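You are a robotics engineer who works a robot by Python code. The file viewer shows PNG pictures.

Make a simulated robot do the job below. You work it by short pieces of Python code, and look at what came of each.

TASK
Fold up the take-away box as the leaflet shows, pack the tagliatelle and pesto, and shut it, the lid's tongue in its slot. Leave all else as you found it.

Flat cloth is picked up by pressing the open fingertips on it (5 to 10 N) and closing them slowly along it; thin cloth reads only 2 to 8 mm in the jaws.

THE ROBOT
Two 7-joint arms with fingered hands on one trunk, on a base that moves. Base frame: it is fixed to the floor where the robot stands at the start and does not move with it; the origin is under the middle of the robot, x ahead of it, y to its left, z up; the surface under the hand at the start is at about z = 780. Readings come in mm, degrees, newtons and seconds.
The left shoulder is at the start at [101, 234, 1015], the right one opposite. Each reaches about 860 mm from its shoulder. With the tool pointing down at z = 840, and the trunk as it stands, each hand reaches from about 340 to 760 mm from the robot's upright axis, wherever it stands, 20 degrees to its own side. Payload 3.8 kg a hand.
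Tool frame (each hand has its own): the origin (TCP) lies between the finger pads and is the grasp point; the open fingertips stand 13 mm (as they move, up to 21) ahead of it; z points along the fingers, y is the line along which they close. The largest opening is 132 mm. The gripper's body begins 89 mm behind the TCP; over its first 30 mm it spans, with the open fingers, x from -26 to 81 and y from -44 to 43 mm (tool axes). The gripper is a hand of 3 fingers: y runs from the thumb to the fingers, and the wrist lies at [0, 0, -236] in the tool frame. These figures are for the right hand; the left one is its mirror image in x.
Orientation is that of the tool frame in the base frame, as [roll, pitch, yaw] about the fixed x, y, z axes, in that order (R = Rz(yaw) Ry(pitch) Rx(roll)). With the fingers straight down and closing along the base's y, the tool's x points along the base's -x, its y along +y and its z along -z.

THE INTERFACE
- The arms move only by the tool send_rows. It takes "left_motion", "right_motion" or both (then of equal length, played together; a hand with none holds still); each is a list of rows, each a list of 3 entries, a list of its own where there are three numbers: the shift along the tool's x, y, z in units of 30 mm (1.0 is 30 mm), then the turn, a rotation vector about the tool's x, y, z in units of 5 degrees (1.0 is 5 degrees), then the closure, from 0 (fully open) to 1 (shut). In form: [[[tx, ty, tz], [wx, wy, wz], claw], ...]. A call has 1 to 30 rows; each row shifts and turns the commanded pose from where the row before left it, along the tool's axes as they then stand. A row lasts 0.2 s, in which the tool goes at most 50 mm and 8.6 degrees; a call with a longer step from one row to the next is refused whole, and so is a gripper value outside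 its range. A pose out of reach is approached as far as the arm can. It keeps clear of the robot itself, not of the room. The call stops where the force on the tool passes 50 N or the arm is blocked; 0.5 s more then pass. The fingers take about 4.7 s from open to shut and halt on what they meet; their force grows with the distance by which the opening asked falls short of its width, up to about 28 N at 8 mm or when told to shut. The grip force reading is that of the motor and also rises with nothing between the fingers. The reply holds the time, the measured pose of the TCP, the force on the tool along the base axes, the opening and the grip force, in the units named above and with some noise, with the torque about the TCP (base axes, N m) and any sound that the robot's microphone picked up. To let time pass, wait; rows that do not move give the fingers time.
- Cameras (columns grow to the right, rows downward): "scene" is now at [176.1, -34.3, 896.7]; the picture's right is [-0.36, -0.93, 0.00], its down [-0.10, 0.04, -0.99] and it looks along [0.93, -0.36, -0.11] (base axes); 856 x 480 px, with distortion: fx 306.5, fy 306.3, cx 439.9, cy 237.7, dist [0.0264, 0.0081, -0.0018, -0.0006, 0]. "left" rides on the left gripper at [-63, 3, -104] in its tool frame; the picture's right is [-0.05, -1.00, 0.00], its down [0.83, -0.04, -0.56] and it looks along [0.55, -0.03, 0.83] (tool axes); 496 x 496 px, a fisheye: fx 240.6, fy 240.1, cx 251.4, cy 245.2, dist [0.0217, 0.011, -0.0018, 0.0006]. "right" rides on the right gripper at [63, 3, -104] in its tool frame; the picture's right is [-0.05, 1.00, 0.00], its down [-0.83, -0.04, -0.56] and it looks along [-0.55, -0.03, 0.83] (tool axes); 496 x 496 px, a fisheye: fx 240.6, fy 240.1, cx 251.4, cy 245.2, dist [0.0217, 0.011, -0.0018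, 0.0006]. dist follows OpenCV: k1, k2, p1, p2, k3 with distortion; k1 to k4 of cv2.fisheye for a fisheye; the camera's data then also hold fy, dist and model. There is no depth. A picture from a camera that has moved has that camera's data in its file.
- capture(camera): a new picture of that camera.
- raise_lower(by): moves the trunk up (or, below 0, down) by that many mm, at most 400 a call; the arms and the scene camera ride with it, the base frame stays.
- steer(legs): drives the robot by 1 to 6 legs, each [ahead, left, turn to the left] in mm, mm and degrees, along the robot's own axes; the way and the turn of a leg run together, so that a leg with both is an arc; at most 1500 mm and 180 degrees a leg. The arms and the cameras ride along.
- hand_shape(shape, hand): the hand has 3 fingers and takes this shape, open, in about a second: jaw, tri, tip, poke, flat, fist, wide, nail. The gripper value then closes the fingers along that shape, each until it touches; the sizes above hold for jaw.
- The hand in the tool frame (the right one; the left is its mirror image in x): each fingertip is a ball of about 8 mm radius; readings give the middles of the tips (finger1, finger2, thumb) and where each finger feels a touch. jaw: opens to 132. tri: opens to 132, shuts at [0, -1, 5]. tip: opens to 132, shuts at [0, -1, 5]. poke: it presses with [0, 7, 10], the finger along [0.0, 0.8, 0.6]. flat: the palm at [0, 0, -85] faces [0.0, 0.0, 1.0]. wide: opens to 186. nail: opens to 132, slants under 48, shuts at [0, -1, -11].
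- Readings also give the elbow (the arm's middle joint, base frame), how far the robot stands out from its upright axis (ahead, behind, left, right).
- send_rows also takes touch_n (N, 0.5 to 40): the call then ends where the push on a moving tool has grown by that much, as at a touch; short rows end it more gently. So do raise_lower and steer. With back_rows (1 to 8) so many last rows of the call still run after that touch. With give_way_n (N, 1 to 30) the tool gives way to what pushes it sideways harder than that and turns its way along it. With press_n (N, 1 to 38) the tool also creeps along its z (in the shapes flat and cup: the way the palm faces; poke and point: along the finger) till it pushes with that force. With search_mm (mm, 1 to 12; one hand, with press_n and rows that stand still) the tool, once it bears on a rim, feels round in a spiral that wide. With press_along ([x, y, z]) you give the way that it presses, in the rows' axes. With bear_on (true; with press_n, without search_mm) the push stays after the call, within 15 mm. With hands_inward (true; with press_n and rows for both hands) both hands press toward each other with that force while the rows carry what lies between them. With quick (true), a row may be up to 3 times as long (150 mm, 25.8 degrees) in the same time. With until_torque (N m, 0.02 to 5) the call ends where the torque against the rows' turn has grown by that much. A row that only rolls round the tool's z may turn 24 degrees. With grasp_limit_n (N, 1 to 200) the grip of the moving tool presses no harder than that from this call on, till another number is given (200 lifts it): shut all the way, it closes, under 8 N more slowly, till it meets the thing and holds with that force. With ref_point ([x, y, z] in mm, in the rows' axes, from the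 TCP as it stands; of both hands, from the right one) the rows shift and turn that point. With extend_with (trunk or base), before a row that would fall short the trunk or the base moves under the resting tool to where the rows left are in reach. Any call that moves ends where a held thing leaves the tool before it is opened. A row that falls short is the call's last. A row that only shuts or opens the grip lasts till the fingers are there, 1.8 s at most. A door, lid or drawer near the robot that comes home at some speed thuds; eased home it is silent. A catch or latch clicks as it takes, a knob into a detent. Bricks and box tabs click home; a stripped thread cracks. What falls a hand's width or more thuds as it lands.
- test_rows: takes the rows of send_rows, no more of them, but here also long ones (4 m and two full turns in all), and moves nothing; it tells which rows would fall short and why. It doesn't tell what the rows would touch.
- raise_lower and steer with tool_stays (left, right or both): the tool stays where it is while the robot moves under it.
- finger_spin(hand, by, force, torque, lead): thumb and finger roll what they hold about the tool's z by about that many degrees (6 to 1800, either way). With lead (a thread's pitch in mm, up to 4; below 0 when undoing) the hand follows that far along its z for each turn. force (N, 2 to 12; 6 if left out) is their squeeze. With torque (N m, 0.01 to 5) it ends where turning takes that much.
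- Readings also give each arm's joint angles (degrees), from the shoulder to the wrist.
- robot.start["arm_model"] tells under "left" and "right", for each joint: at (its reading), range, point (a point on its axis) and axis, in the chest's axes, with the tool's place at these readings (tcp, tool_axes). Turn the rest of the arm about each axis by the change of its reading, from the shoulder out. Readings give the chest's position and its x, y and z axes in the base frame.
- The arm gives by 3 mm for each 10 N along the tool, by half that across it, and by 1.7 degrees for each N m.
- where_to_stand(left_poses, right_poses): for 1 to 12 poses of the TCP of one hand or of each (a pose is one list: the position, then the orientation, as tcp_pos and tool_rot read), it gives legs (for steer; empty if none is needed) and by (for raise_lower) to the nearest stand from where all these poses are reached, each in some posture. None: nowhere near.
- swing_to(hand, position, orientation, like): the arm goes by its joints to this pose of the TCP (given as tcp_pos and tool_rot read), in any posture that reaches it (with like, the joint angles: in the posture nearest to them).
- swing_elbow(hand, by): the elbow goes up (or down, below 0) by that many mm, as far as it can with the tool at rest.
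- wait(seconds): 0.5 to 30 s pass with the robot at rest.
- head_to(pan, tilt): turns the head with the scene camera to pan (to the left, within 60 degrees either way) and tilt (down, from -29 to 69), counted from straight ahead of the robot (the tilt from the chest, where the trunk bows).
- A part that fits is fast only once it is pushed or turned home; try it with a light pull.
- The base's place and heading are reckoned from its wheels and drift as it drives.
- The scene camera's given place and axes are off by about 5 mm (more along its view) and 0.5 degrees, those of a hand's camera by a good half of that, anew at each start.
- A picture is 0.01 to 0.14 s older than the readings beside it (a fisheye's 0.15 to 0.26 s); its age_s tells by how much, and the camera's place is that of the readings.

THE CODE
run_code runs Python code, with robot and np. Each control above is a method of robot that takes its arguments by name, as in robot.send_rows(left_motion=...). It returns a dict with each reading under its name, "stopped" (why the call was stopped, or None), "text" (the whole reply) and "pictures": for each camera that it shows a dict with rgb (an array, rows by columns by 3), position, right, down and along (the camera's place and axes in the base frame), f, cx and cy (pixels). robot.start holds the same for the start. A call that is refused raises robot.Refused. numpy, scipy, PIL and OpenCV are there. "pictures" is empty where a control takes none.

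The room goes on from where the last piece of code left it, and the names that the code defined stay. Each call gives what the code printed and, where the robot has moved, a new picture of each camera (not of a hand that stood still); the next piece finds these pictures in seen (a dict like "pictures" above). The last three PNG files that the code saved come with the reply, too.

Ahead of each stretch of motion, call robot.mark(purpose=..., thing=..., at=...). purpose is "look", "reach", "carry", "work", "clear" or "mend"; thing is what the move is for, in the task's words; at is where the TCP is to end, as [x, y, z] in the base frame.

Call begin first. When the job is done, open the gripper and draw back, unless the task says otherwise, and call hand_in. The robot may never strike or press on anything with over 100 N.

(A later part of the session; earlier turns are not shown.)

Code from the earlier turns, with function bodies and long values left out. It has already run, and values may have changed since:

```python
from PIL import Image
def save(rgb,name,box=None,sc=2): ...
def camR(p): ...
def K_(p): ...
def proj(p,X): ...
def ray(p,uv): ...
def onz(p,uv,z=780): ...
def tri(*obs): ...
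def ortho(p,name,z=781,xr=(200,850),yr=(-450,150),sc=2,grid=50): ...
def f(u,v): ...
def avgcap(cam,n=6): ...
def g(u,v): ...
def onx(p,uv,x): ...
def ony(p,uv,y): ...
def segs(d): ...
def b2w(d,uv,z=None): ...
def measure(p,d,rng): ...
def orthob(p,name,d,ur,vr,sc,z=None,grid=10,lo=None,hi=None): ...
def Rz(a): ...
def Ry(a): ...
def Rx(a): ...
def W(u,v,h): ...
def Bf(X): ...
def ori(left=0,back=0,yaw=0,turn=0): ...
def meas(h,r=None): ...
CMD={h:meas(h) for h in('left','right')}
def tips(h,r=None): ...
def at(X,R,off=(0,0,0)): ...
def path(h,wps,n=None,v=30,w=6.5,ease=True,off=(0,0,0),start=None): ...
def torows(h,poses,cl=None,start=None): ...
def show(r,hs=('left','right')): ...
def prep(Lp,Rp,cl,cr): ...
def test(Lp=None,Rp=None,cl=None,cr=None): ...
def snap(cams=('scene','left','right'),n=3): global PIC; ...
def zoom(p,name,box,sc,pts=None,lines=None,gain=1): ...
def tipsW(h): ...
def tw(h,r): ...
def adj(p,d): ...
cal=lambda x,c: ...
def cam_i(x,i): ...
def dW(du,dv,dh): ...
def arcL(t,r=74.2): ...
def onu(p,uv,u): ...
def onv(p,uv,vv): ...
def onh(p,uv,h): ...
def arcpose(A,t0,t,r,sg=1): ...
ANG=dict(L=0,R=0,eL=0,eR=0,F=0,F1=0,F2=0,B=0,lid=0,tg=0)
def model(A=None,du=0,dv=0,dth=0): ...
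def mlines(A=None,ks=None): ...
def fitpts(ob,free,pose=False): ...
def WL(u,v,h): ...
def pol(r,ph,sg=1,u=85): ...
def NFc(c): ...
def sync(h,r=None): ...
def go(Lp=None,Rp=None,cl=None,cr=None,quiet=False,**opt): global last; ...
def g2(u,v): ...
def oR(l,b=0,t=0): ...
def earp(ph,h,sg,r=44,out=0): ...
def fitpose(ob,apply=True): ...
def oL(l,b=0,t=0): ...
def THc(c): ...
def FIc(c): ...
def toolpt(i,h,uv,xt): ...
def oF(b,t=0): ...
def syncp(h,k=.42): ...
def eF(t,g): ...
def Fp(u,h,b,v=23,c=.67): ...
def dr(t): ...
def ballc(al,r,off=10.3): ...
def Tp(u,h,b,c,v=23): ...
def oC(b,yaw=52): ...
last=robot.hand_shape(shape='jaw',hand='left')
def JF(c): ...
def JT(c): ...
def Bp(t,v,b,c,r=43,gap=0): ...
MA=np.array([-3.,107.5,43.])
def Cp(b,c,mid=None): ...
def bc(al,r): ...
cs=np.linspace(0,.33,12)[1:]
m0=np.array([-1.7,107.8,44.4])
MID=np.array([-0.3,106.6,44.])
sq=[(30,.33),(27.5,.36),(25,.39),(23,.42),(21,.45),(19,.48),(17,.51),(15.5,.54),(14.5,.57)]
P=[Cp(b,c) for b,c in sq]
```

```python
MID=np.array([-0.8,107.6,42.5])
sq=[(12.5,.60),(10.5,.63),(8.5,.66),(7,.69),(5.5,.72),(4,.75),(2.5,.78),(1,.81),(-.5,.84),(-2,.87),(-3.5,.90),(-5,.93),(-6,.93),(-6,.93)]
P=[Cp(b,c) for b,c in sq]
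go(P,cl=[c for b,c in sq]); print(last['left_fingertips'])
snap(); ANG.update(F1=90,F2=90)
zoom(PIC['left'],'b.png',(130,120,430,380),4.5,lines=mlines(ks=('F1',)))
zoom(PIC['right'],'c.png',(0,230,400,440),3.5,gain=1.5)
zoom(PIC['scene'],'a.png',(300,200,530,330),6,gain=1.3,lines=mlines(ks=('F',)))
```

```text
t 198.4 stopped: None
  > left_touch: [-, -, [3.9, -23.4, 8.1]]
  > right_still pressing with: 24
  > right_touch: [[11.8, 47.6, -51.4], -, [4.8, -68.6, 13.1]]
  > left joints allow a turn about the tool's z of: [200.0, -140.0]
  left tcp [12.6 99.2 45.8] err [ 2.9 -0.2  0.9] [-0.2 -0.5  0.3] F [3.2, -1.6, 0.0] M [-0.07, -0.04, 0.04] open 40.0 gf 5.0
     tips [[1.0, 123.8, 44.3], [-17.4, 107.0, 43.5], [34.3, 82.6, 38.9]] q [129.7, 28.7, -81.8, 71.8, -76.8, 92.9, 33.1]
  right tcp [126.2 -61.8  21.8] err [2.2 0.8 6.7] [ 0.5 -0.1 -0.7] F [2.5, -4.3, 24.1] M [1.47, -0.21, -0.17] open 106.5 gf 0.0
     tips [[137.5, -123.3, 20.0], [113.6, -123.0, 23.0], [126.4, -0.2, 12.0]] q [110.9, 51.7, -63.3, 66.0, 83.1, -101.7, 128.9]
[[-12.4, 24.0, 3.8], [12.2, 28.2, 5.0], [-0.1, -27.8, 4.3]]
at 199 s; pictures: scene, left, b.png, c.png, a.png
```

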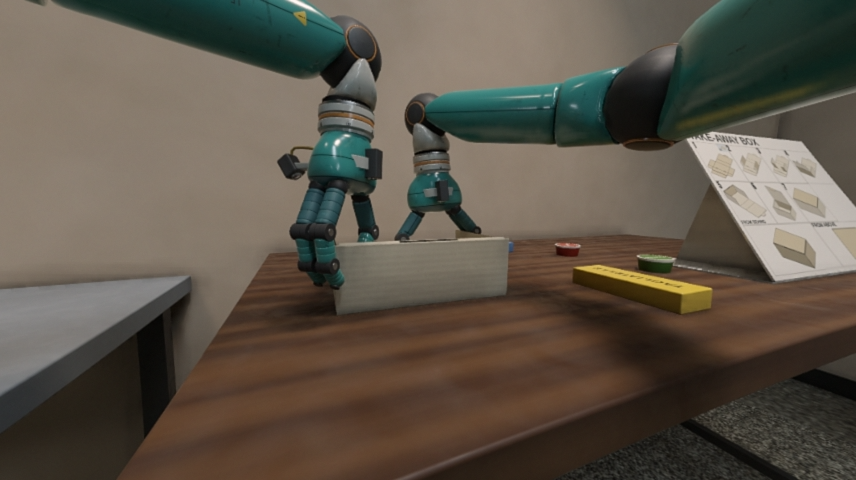

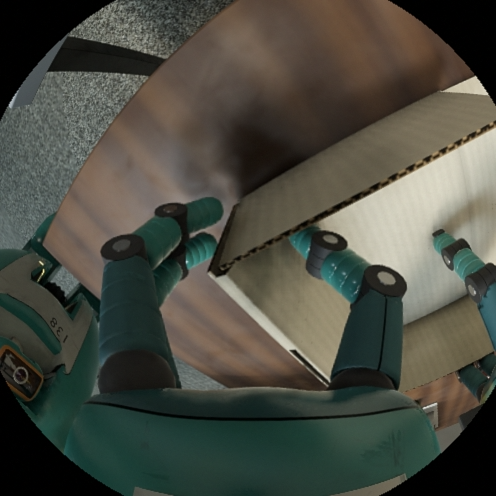

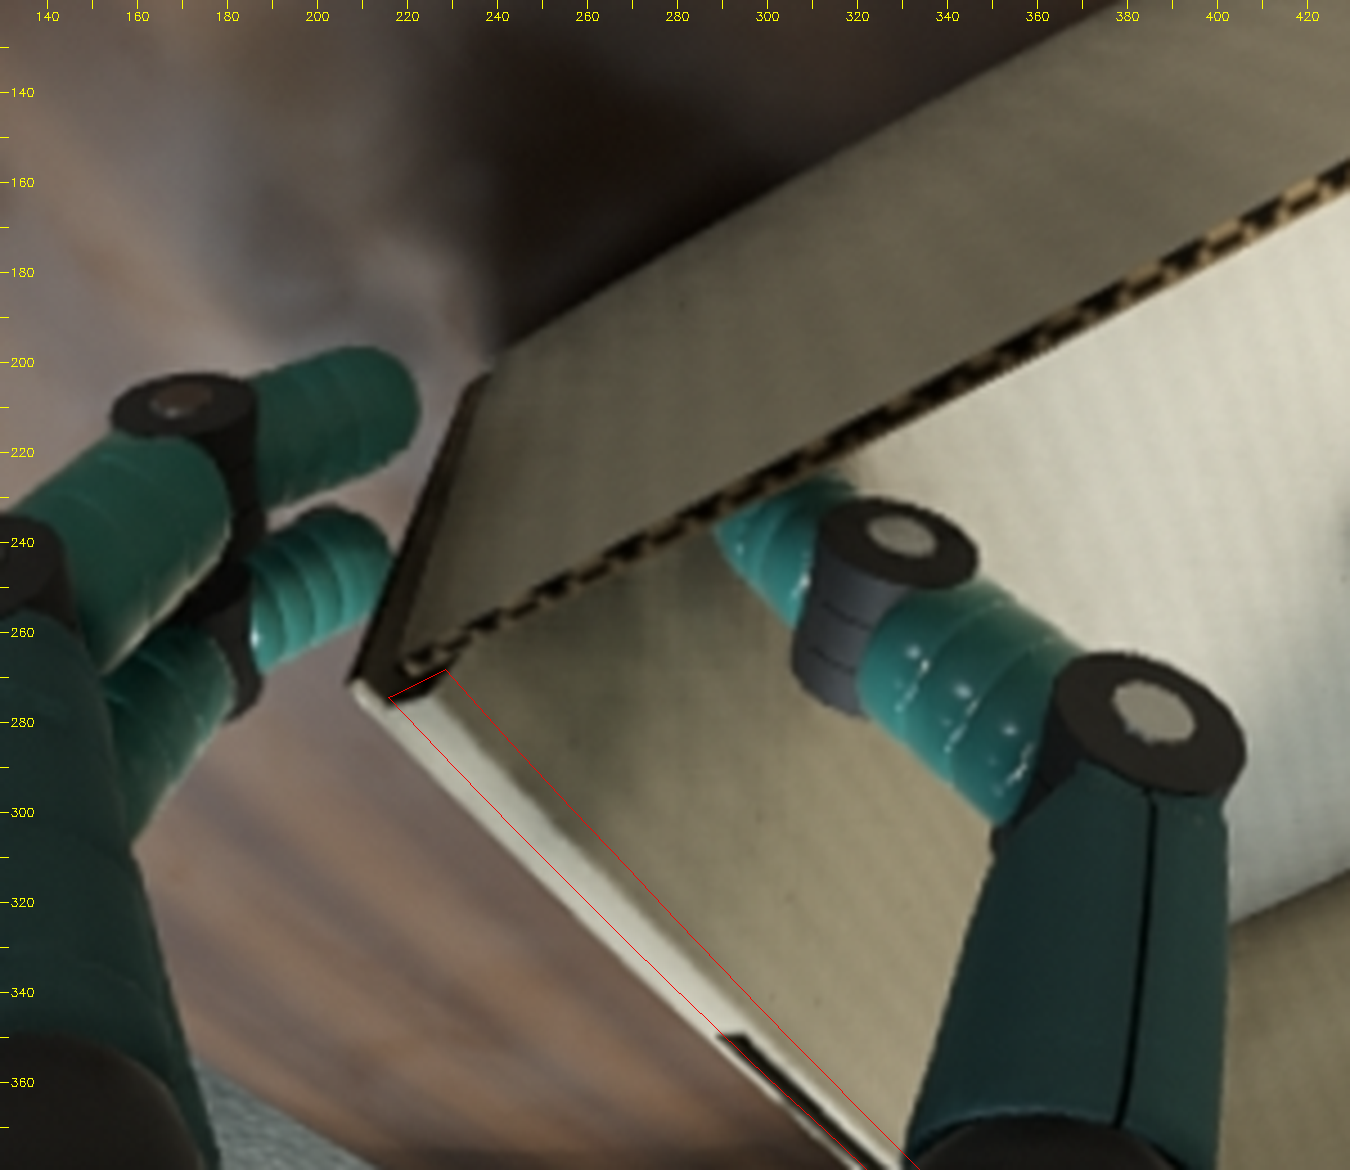

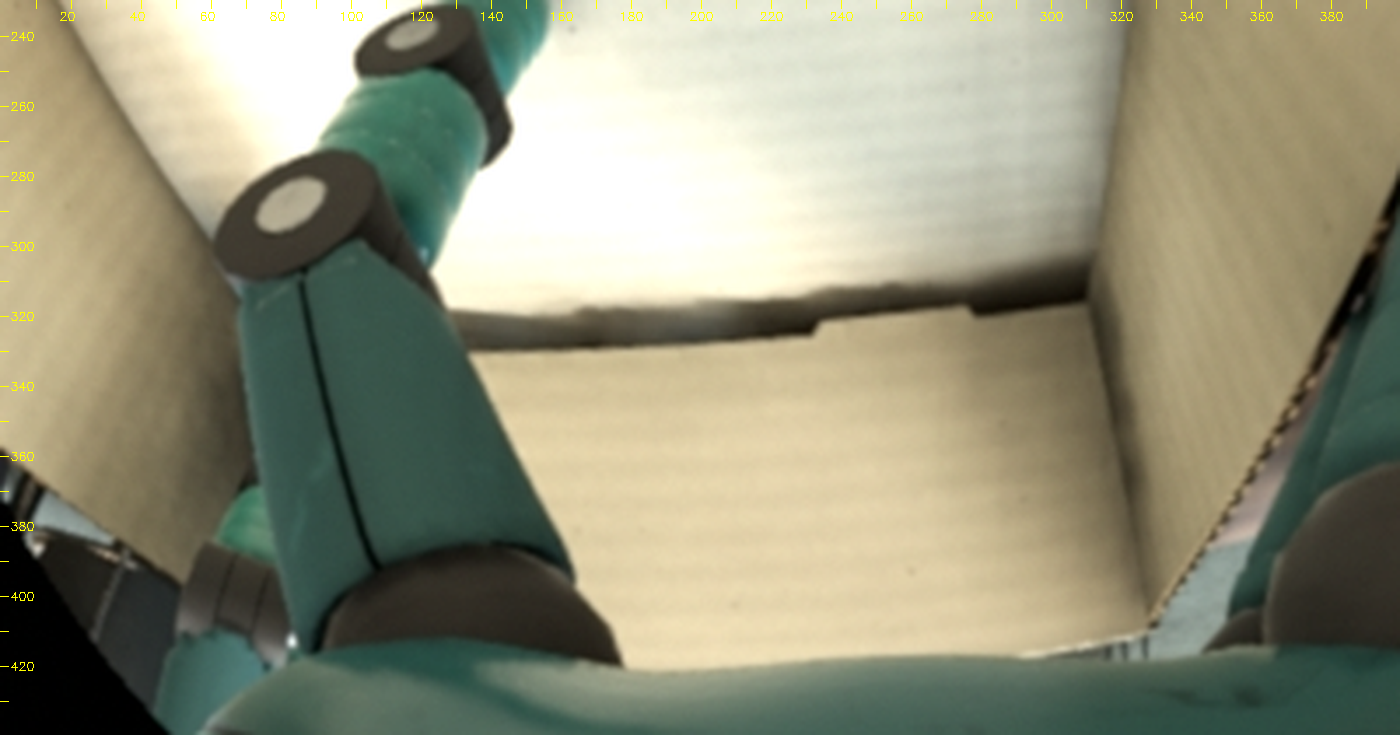

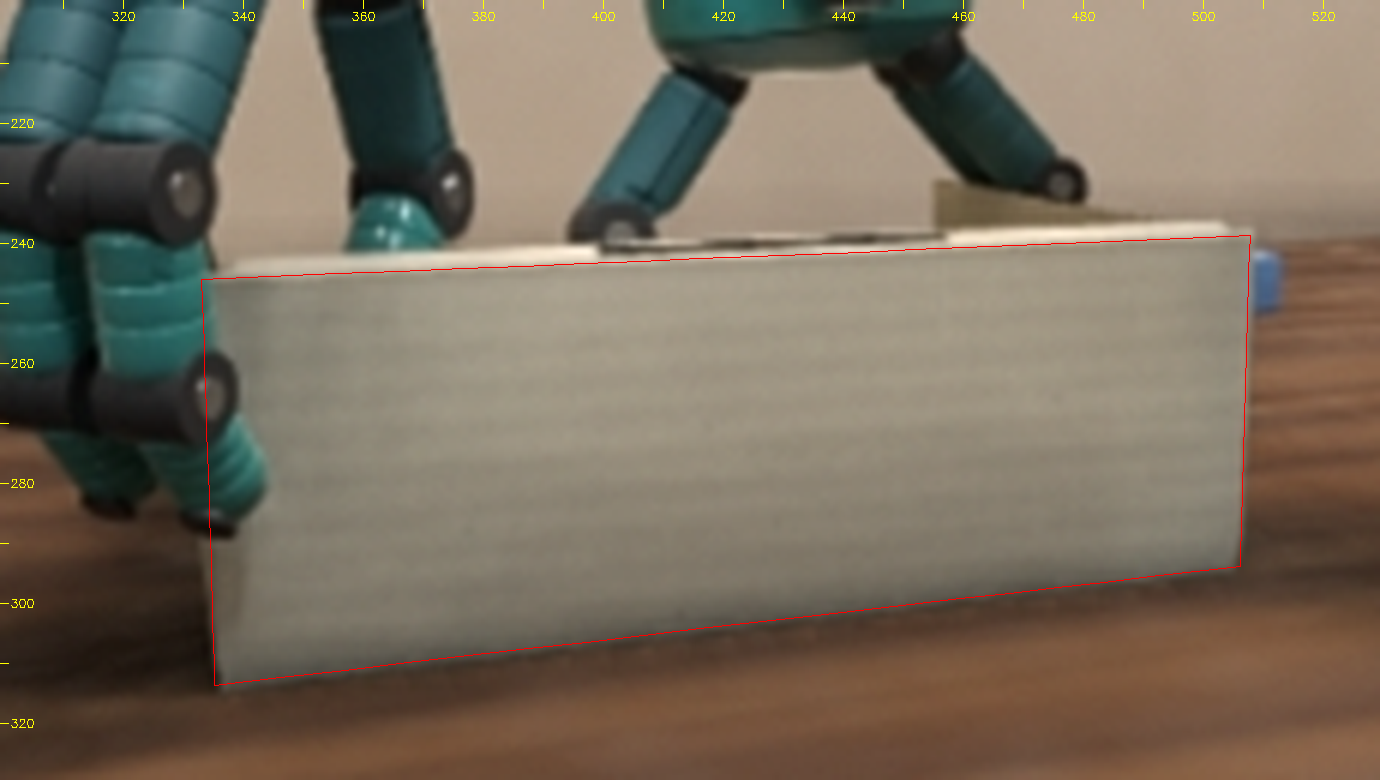

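```python
go([CMD['left']]*3,cl=.96); print(last['left_fingertips'])
snap()
zoom(PIC['left'],'b.png',(130,120,430,380),4.5,lines=mlines(ks=('F1',)))
zoom(PIC['right'],'c.png',(0,230,400,440),3.5,gain=1.3)
zoom(PIC['scene'],'a.png',(300,200,530,330),6,gain=1.3,lines=mlines(ks=('F',)))
```

```text
t 203.1 stopped: None
  > left_mean force: [3.47, -1.66, 0.53]
  > left_touch: [-, -, [4.0, -14.7, 7.3]]
  > right_mean force: [2.15, -4.17, 24.57]
  > right_still pressing with: 24
  > right_touch: [[11.7, 47.9, -52.2], -, [5.1, -68.1, 12.5]]
  > left joints allow a turn about the tool's z of: [200.0, -140.0]
  left tcp [12.4 98.8 45.6] err [ 2.7 -0.6  0.7] [-0.2 -0.1  0.3] F [3.2, -2.2, 0.1] M [-0.01, -0.03, 0.01] open 24.2 gf 4.9
     tips [[7.3, 117.9, 43.2], [-10.5, 100.7, 42.9], [28.4, 87.1, 39.2]] q [129.6, 28.6, -81.8, 71.6, -76.7, 93.0, 33.2]
  right tcp [125.2 -61.7  21.4] err [1.2 0.9 6.3] [ 0.7 -0.2 -0.7] F [2.4, -3.5, 24.6] M [1.46, -0.13, -0.17] open 104.8 gf 0.0
     tips [[137.4, -123.8, 20.7], [112.6, -122.9, 22.4], [125.4, -0.1, 11.8]] q [110.8, 51.7, -63.2, 66.1, 83.2, -101.6, 128.9]
[[-12.0, 15.4, 4.0], [12.5, 18.9, 4.7], [-0.5, -20.3, 4.4]]
at 203 s; pictures: scene, left, b.png, c.png, a.png
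```

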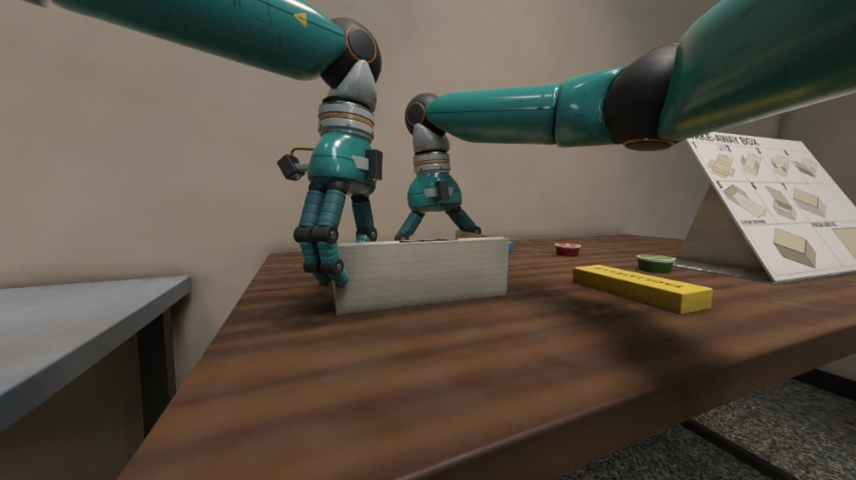

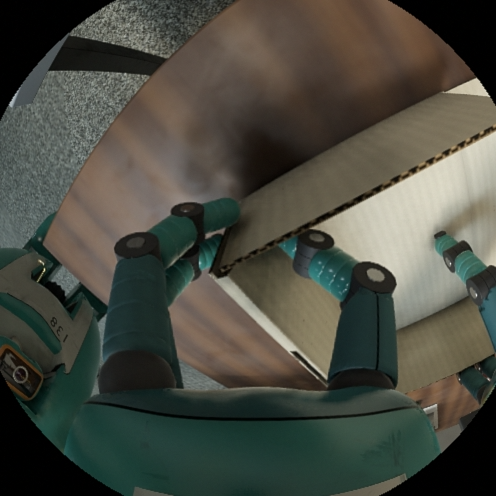

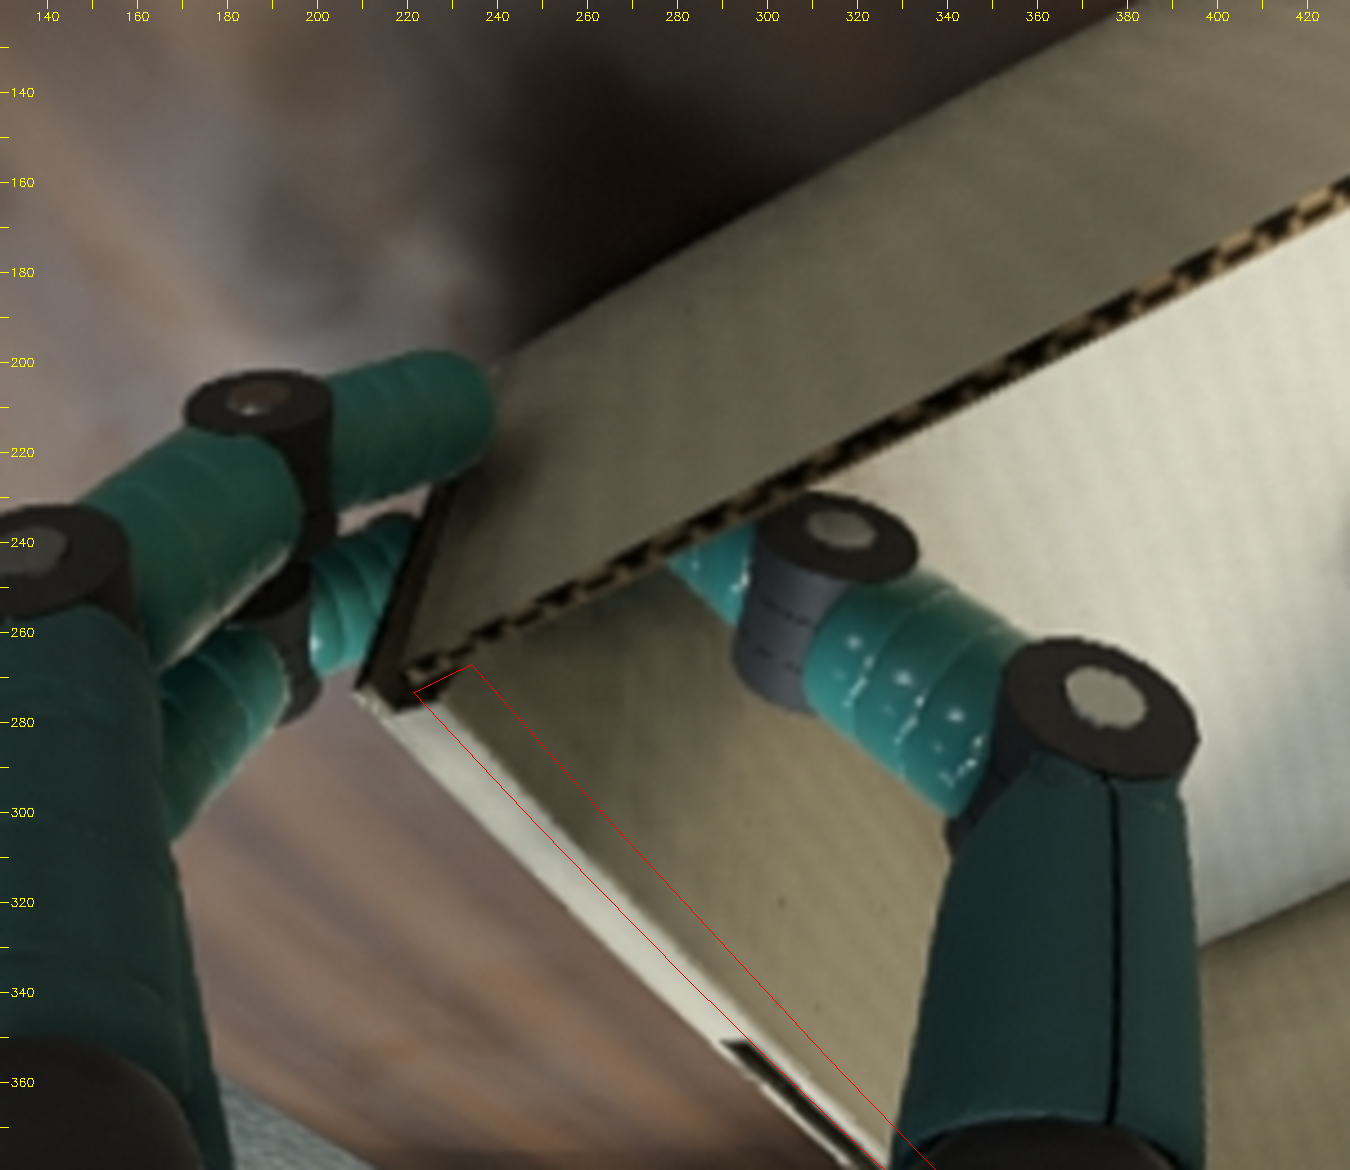

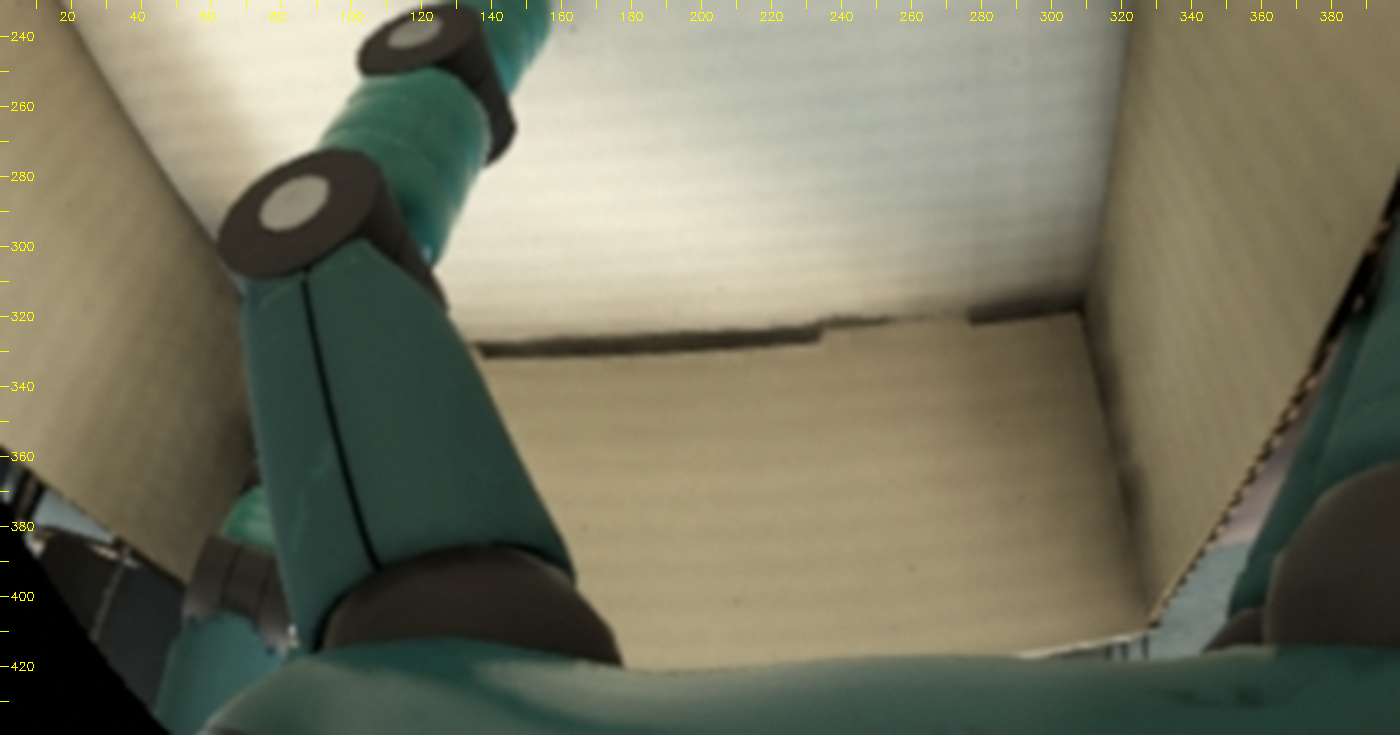

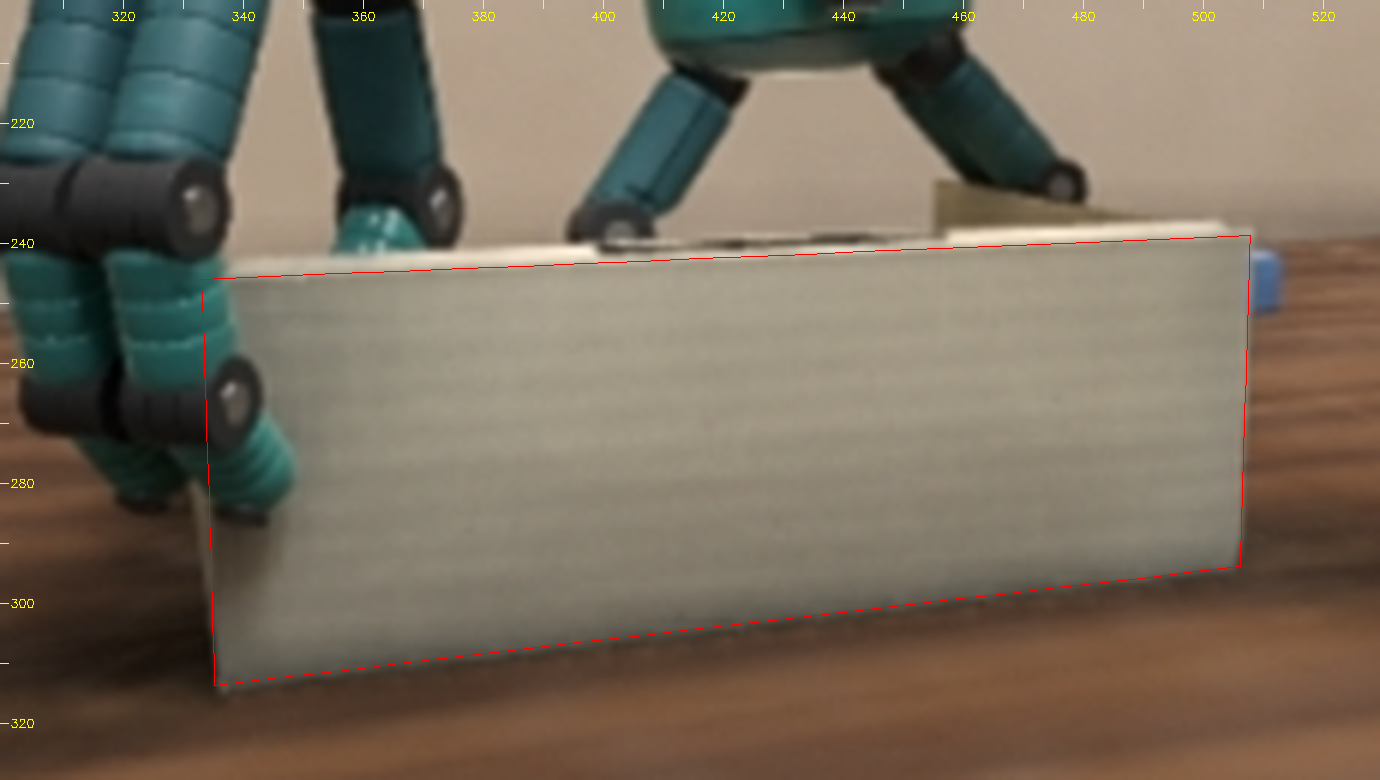

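```python
a=CMD['left']; b=(a[0]+dW(-1.5,0,0),a[1])
go([b]*3,cl=1.0); print(last['left_fingertips'])
snap()
zoom(PIC['left'],'b.png',(130,120,430,380),4.5,lines=mlines(ks=('F1',)))
zoom(PIC['right'],'c.png',(0,230,400,440),3.5,gain=1.2)
zoom(PIC['scene'],'a.png',(300,200,530,330),6,gain=1.3,lines=mlines(ks=('F',)))
```

```text
t 204.4 stopped: stopped in row 3 (left hand): the held thing left the tool; the commanded pose is now the measured one
  > left_mean force: [3.92, -1.56, -0.5]
  > left_touch: [-, [6.7, 13.0, 3.4], [4.3, -12.6, 6.1]]
  > right_mean force: [2.07, -4.11, 24.05]
  > right_still pressing with: 24
  > right_touch: [[12.0, 48.0, -51.5], -, [4.6, -67.6, 13.2]]
  > left joints allow a turn about the tool's z of: [200.0, -140.0]
  > stopped in row 3 (left hand): the held thing left the tool; the commanded pose is now the measured one
  left tcp [12.7 98.7 45.9] err [ 0.4 -0.2 -0.3] [0. 0. 0.] F [2.9, -1.2, -1.2] M [-0.03, -0.04, 0.07] open 22.2 gf 7.0
     tips [[9.0, 116.8, 43.3], [-10.2, 100.5, 43.1], [26.4, 87.8, 41.2]] q [129.7, 28.6, -81.8, 71.7, -76.8, 92.9, 33.4]
  right tcp [125.1 -61.9  21.4] err [1.1 0.7 6.3] [ 0.5 -0.2 -0.7] F [2.4, -4.2, 23.9] M [1.53, -0.14, -0.19] open 104.8 gf 0.0
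     tips [[137.3, -124.0, 20.9], [112.5, -123.1, 22.6], [125.3, -0.3, 11.6]] q [110.9, 51.7, -63.3, 66.0, 83.1, -101.6, 128.9]
[[-12.1, 13.6, 4.0], [12.5, 18.9, 4.7], [0.3, -17.9, 2.9]]
at 204 s; pictures: scene, b.png, c.png, a.png
```

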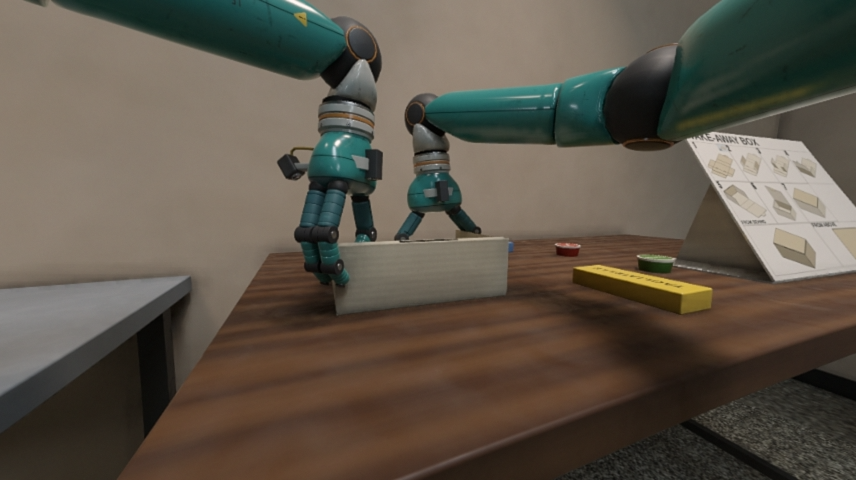

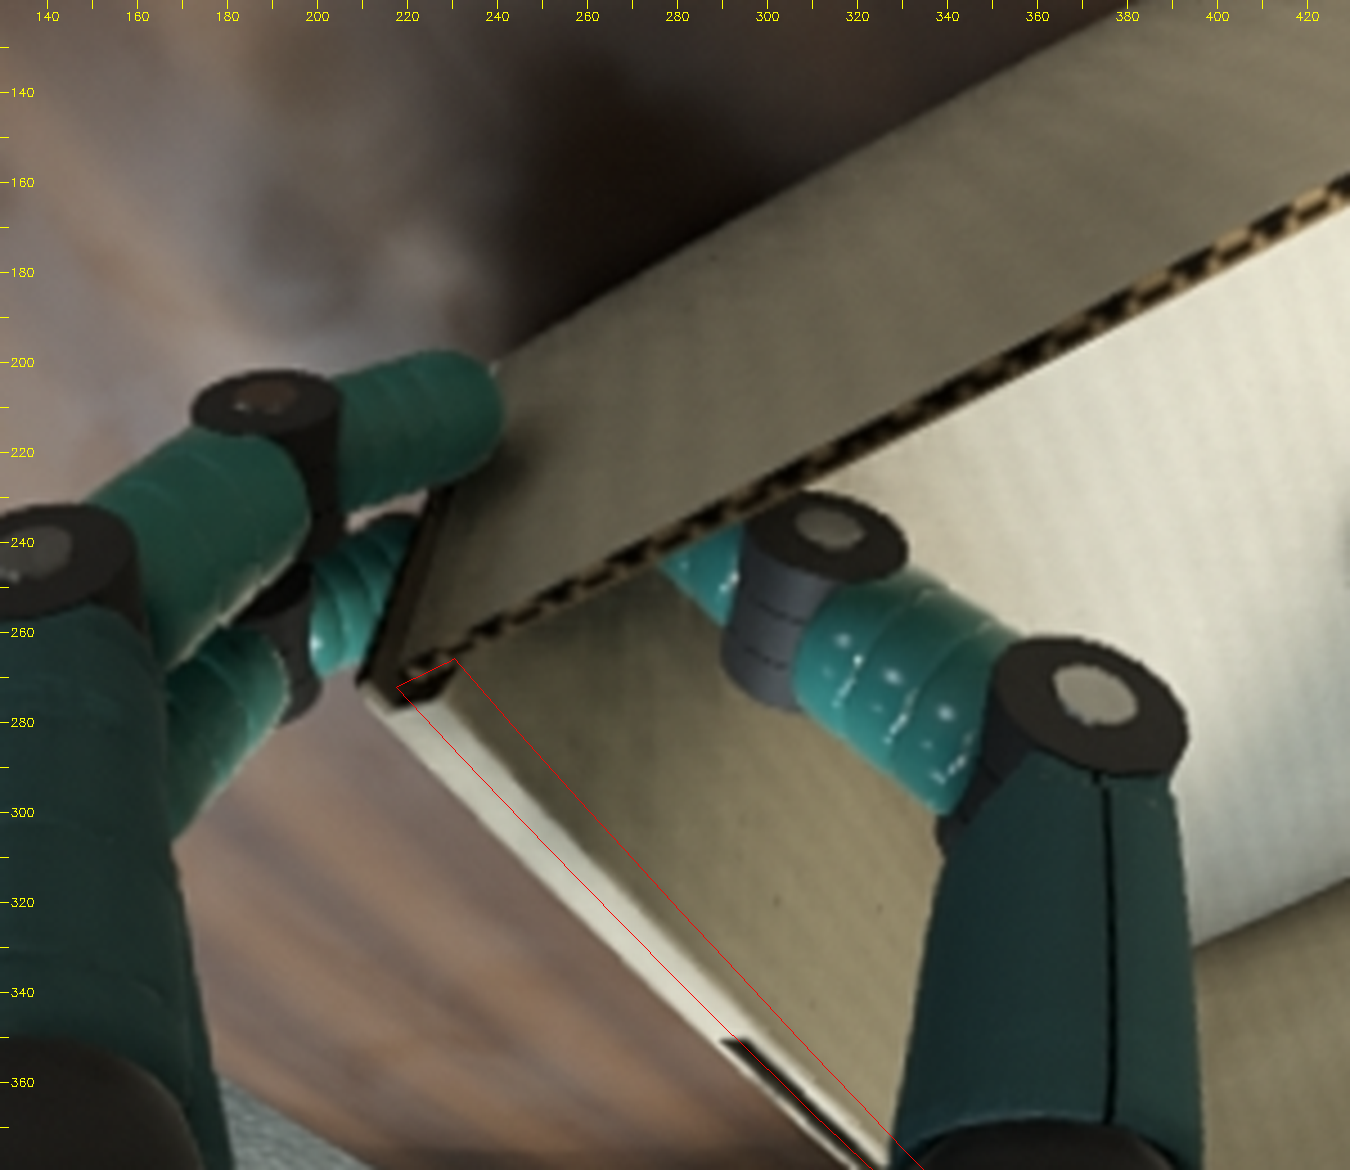

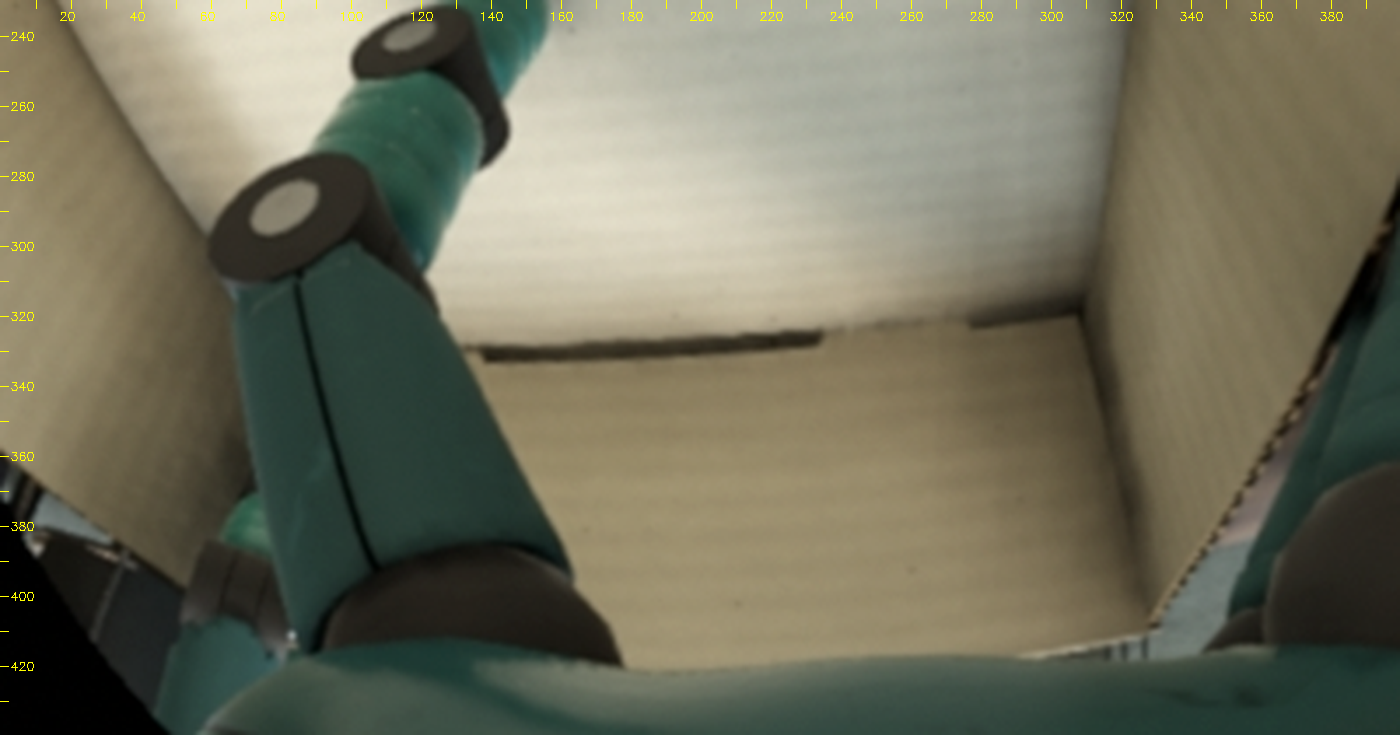

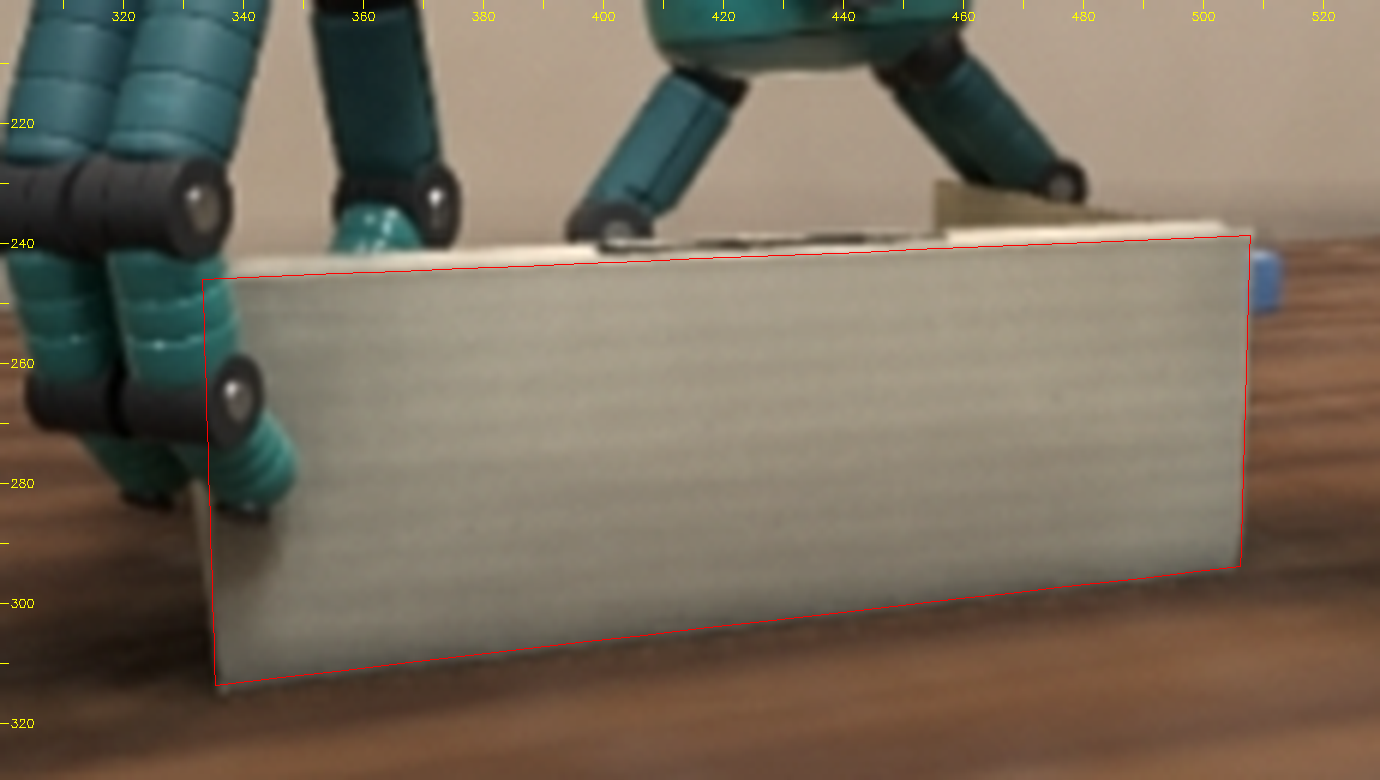

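```python
print(MID)
snap()
for c in PIC: Image.fromarray(PIC[c]['rgb'].astype(np.uint8)).resize((PIC[c]['rgb'].shape[1]*2,PIC[c]['rgb'].shape[0]*2),Image.LANCZOS).save(c+'.png')
```

```text
[ -0.8 107.6  42.5]
at 204 s; pictures: scene.png, left.png, right.png
```

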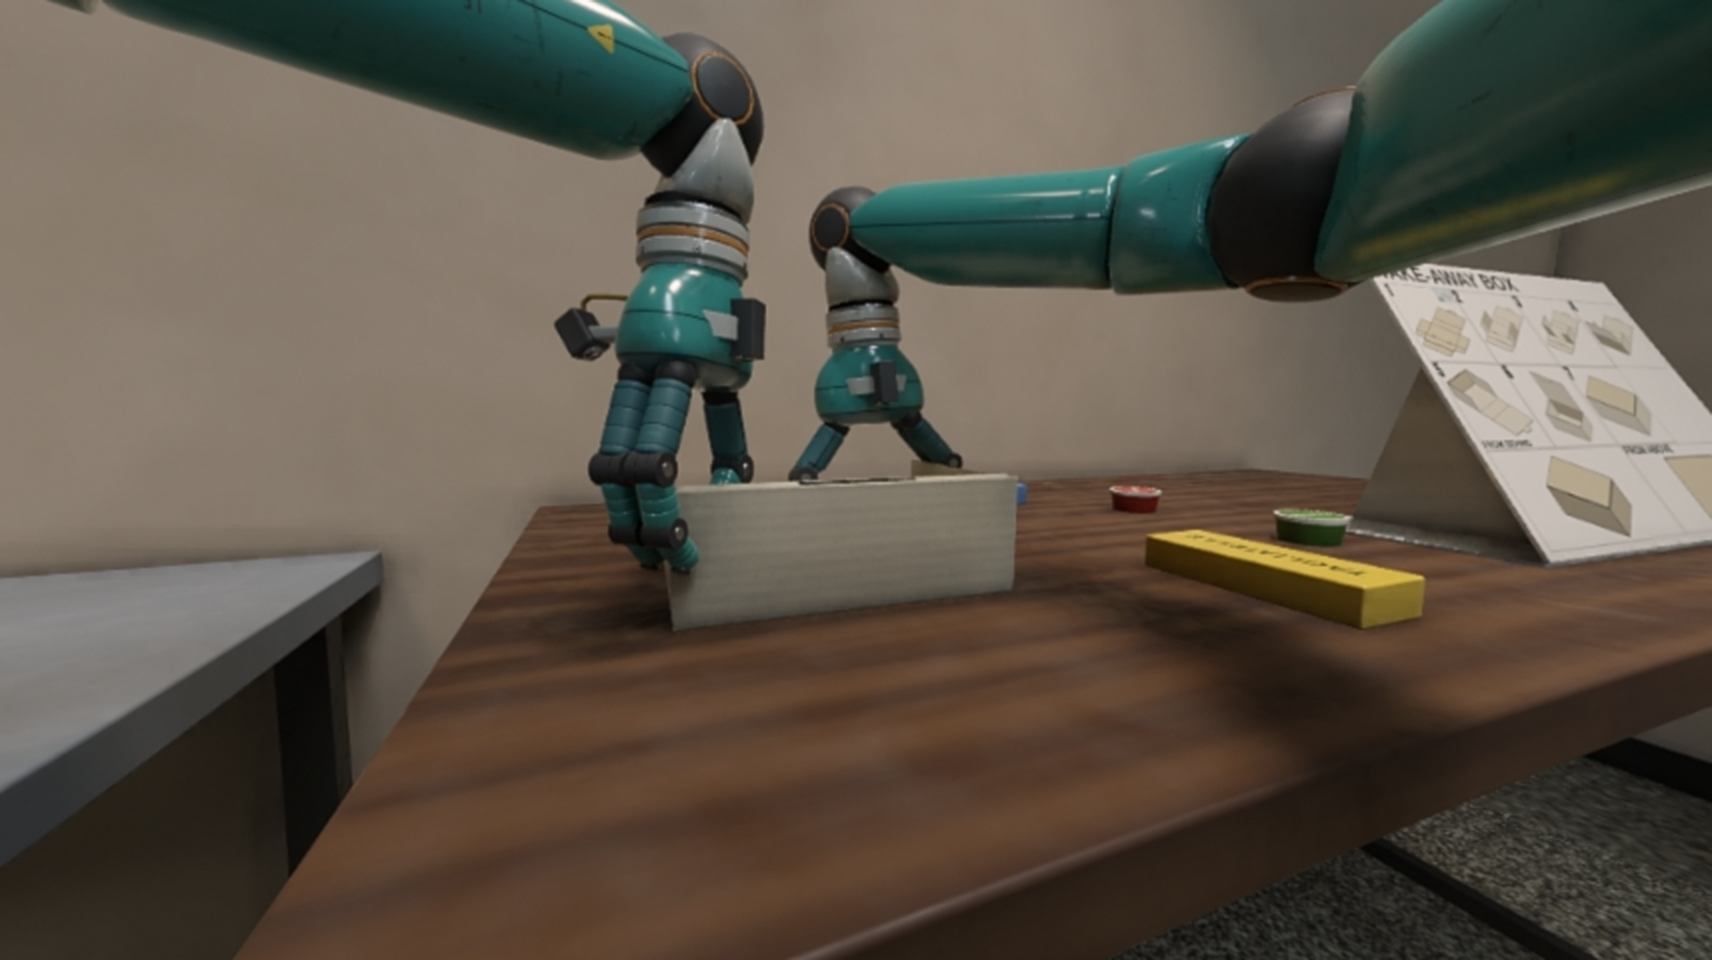

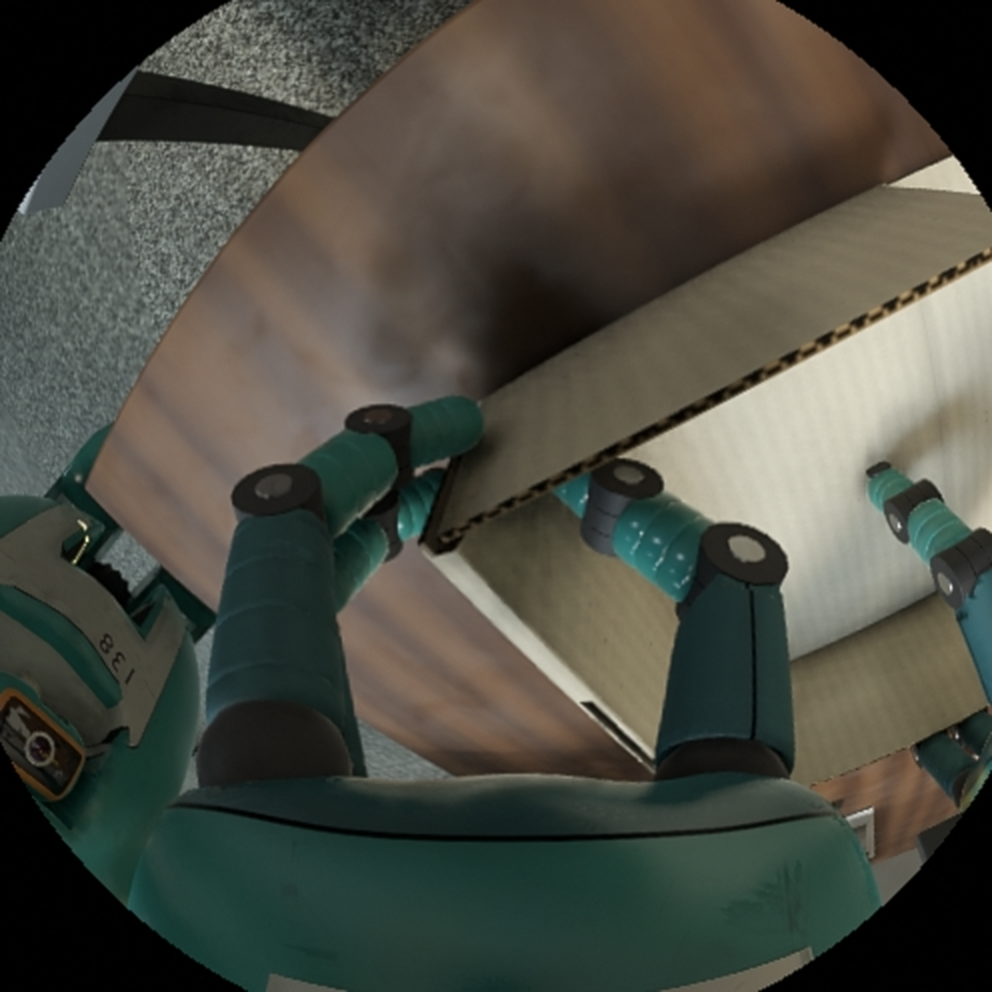

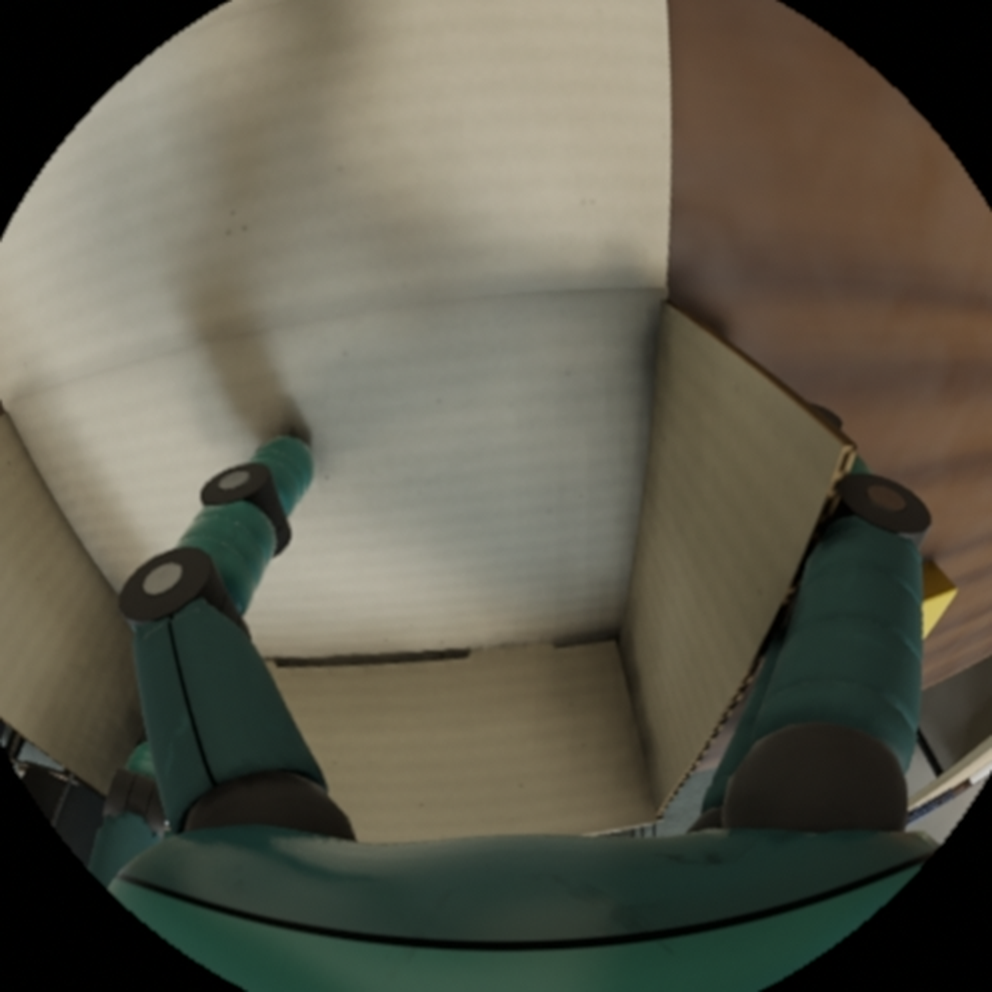

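```python
print(Bf(CMD['left'][0]))
robot.mark(purpose='work',thing='inner wall of the take-away box',at=CMD['left'][0].round(1).tolist())
r=go([CMD['left']]*8,None,cl=1.0)
snap(); zoom(PIC['right'],'a.png',(100,280,380,440),4); zoom(PIC['left'],'b.png',(150,150,450,420),3)
```

```text
[12.29 98.88 46.21]
t 206.5 stopped: None
  > left_mean force: [0.93, 1.47, 0.19]
  > left_touch: [[-7.0, 3.3, 2.5], [8.0, 10.6, 4.4], [4.1, -3.5, 3.5]]
  > right_mean force: [2.43, -4.64, 24.54]
  > right_still pressing with: 24
  > right_touch: [[11.7, 48.3, -50.7], -, [5.1, -68.6, 12.8]]
  > left joints allow a turn about the tool's z of: [200.0, -140.0]
  left tcp [10.2 99.6 45.5] err [-2.1  0.7 -0.7] [0.1 0.1 0. ] F [0.7, 1.6, 0.7] M [0.04, 0.02, 0.06] open 9.3 gf 23.8
     tips [[12.6, 113.1, 42.8], [-8.6, 99.0, 42.9], [17.0, 94.2, 43.1]] q [129.6, 28.7, -81.8, 72.0, -76.7, 93.0, 33.5]
  right tcp [125.1 -61.8  21.6] err [1.1 0.8 6.5] [ 0.5 -0.2 -0.7] F [3.2, -4.3, 24.0] M [1.52, -0.2, -0.2] open 106.1 gf 0.0
     tips [[136.2, -123.5, 20.7], [112.5, -123.0, 22.8], [125.3, -0.2, 11.8]] q [110.8, 51.7, -63.2, 66.0, 83.1, -101.6, 128.9]
at 207 s; pictures: scene, left, a.png, b.png
```

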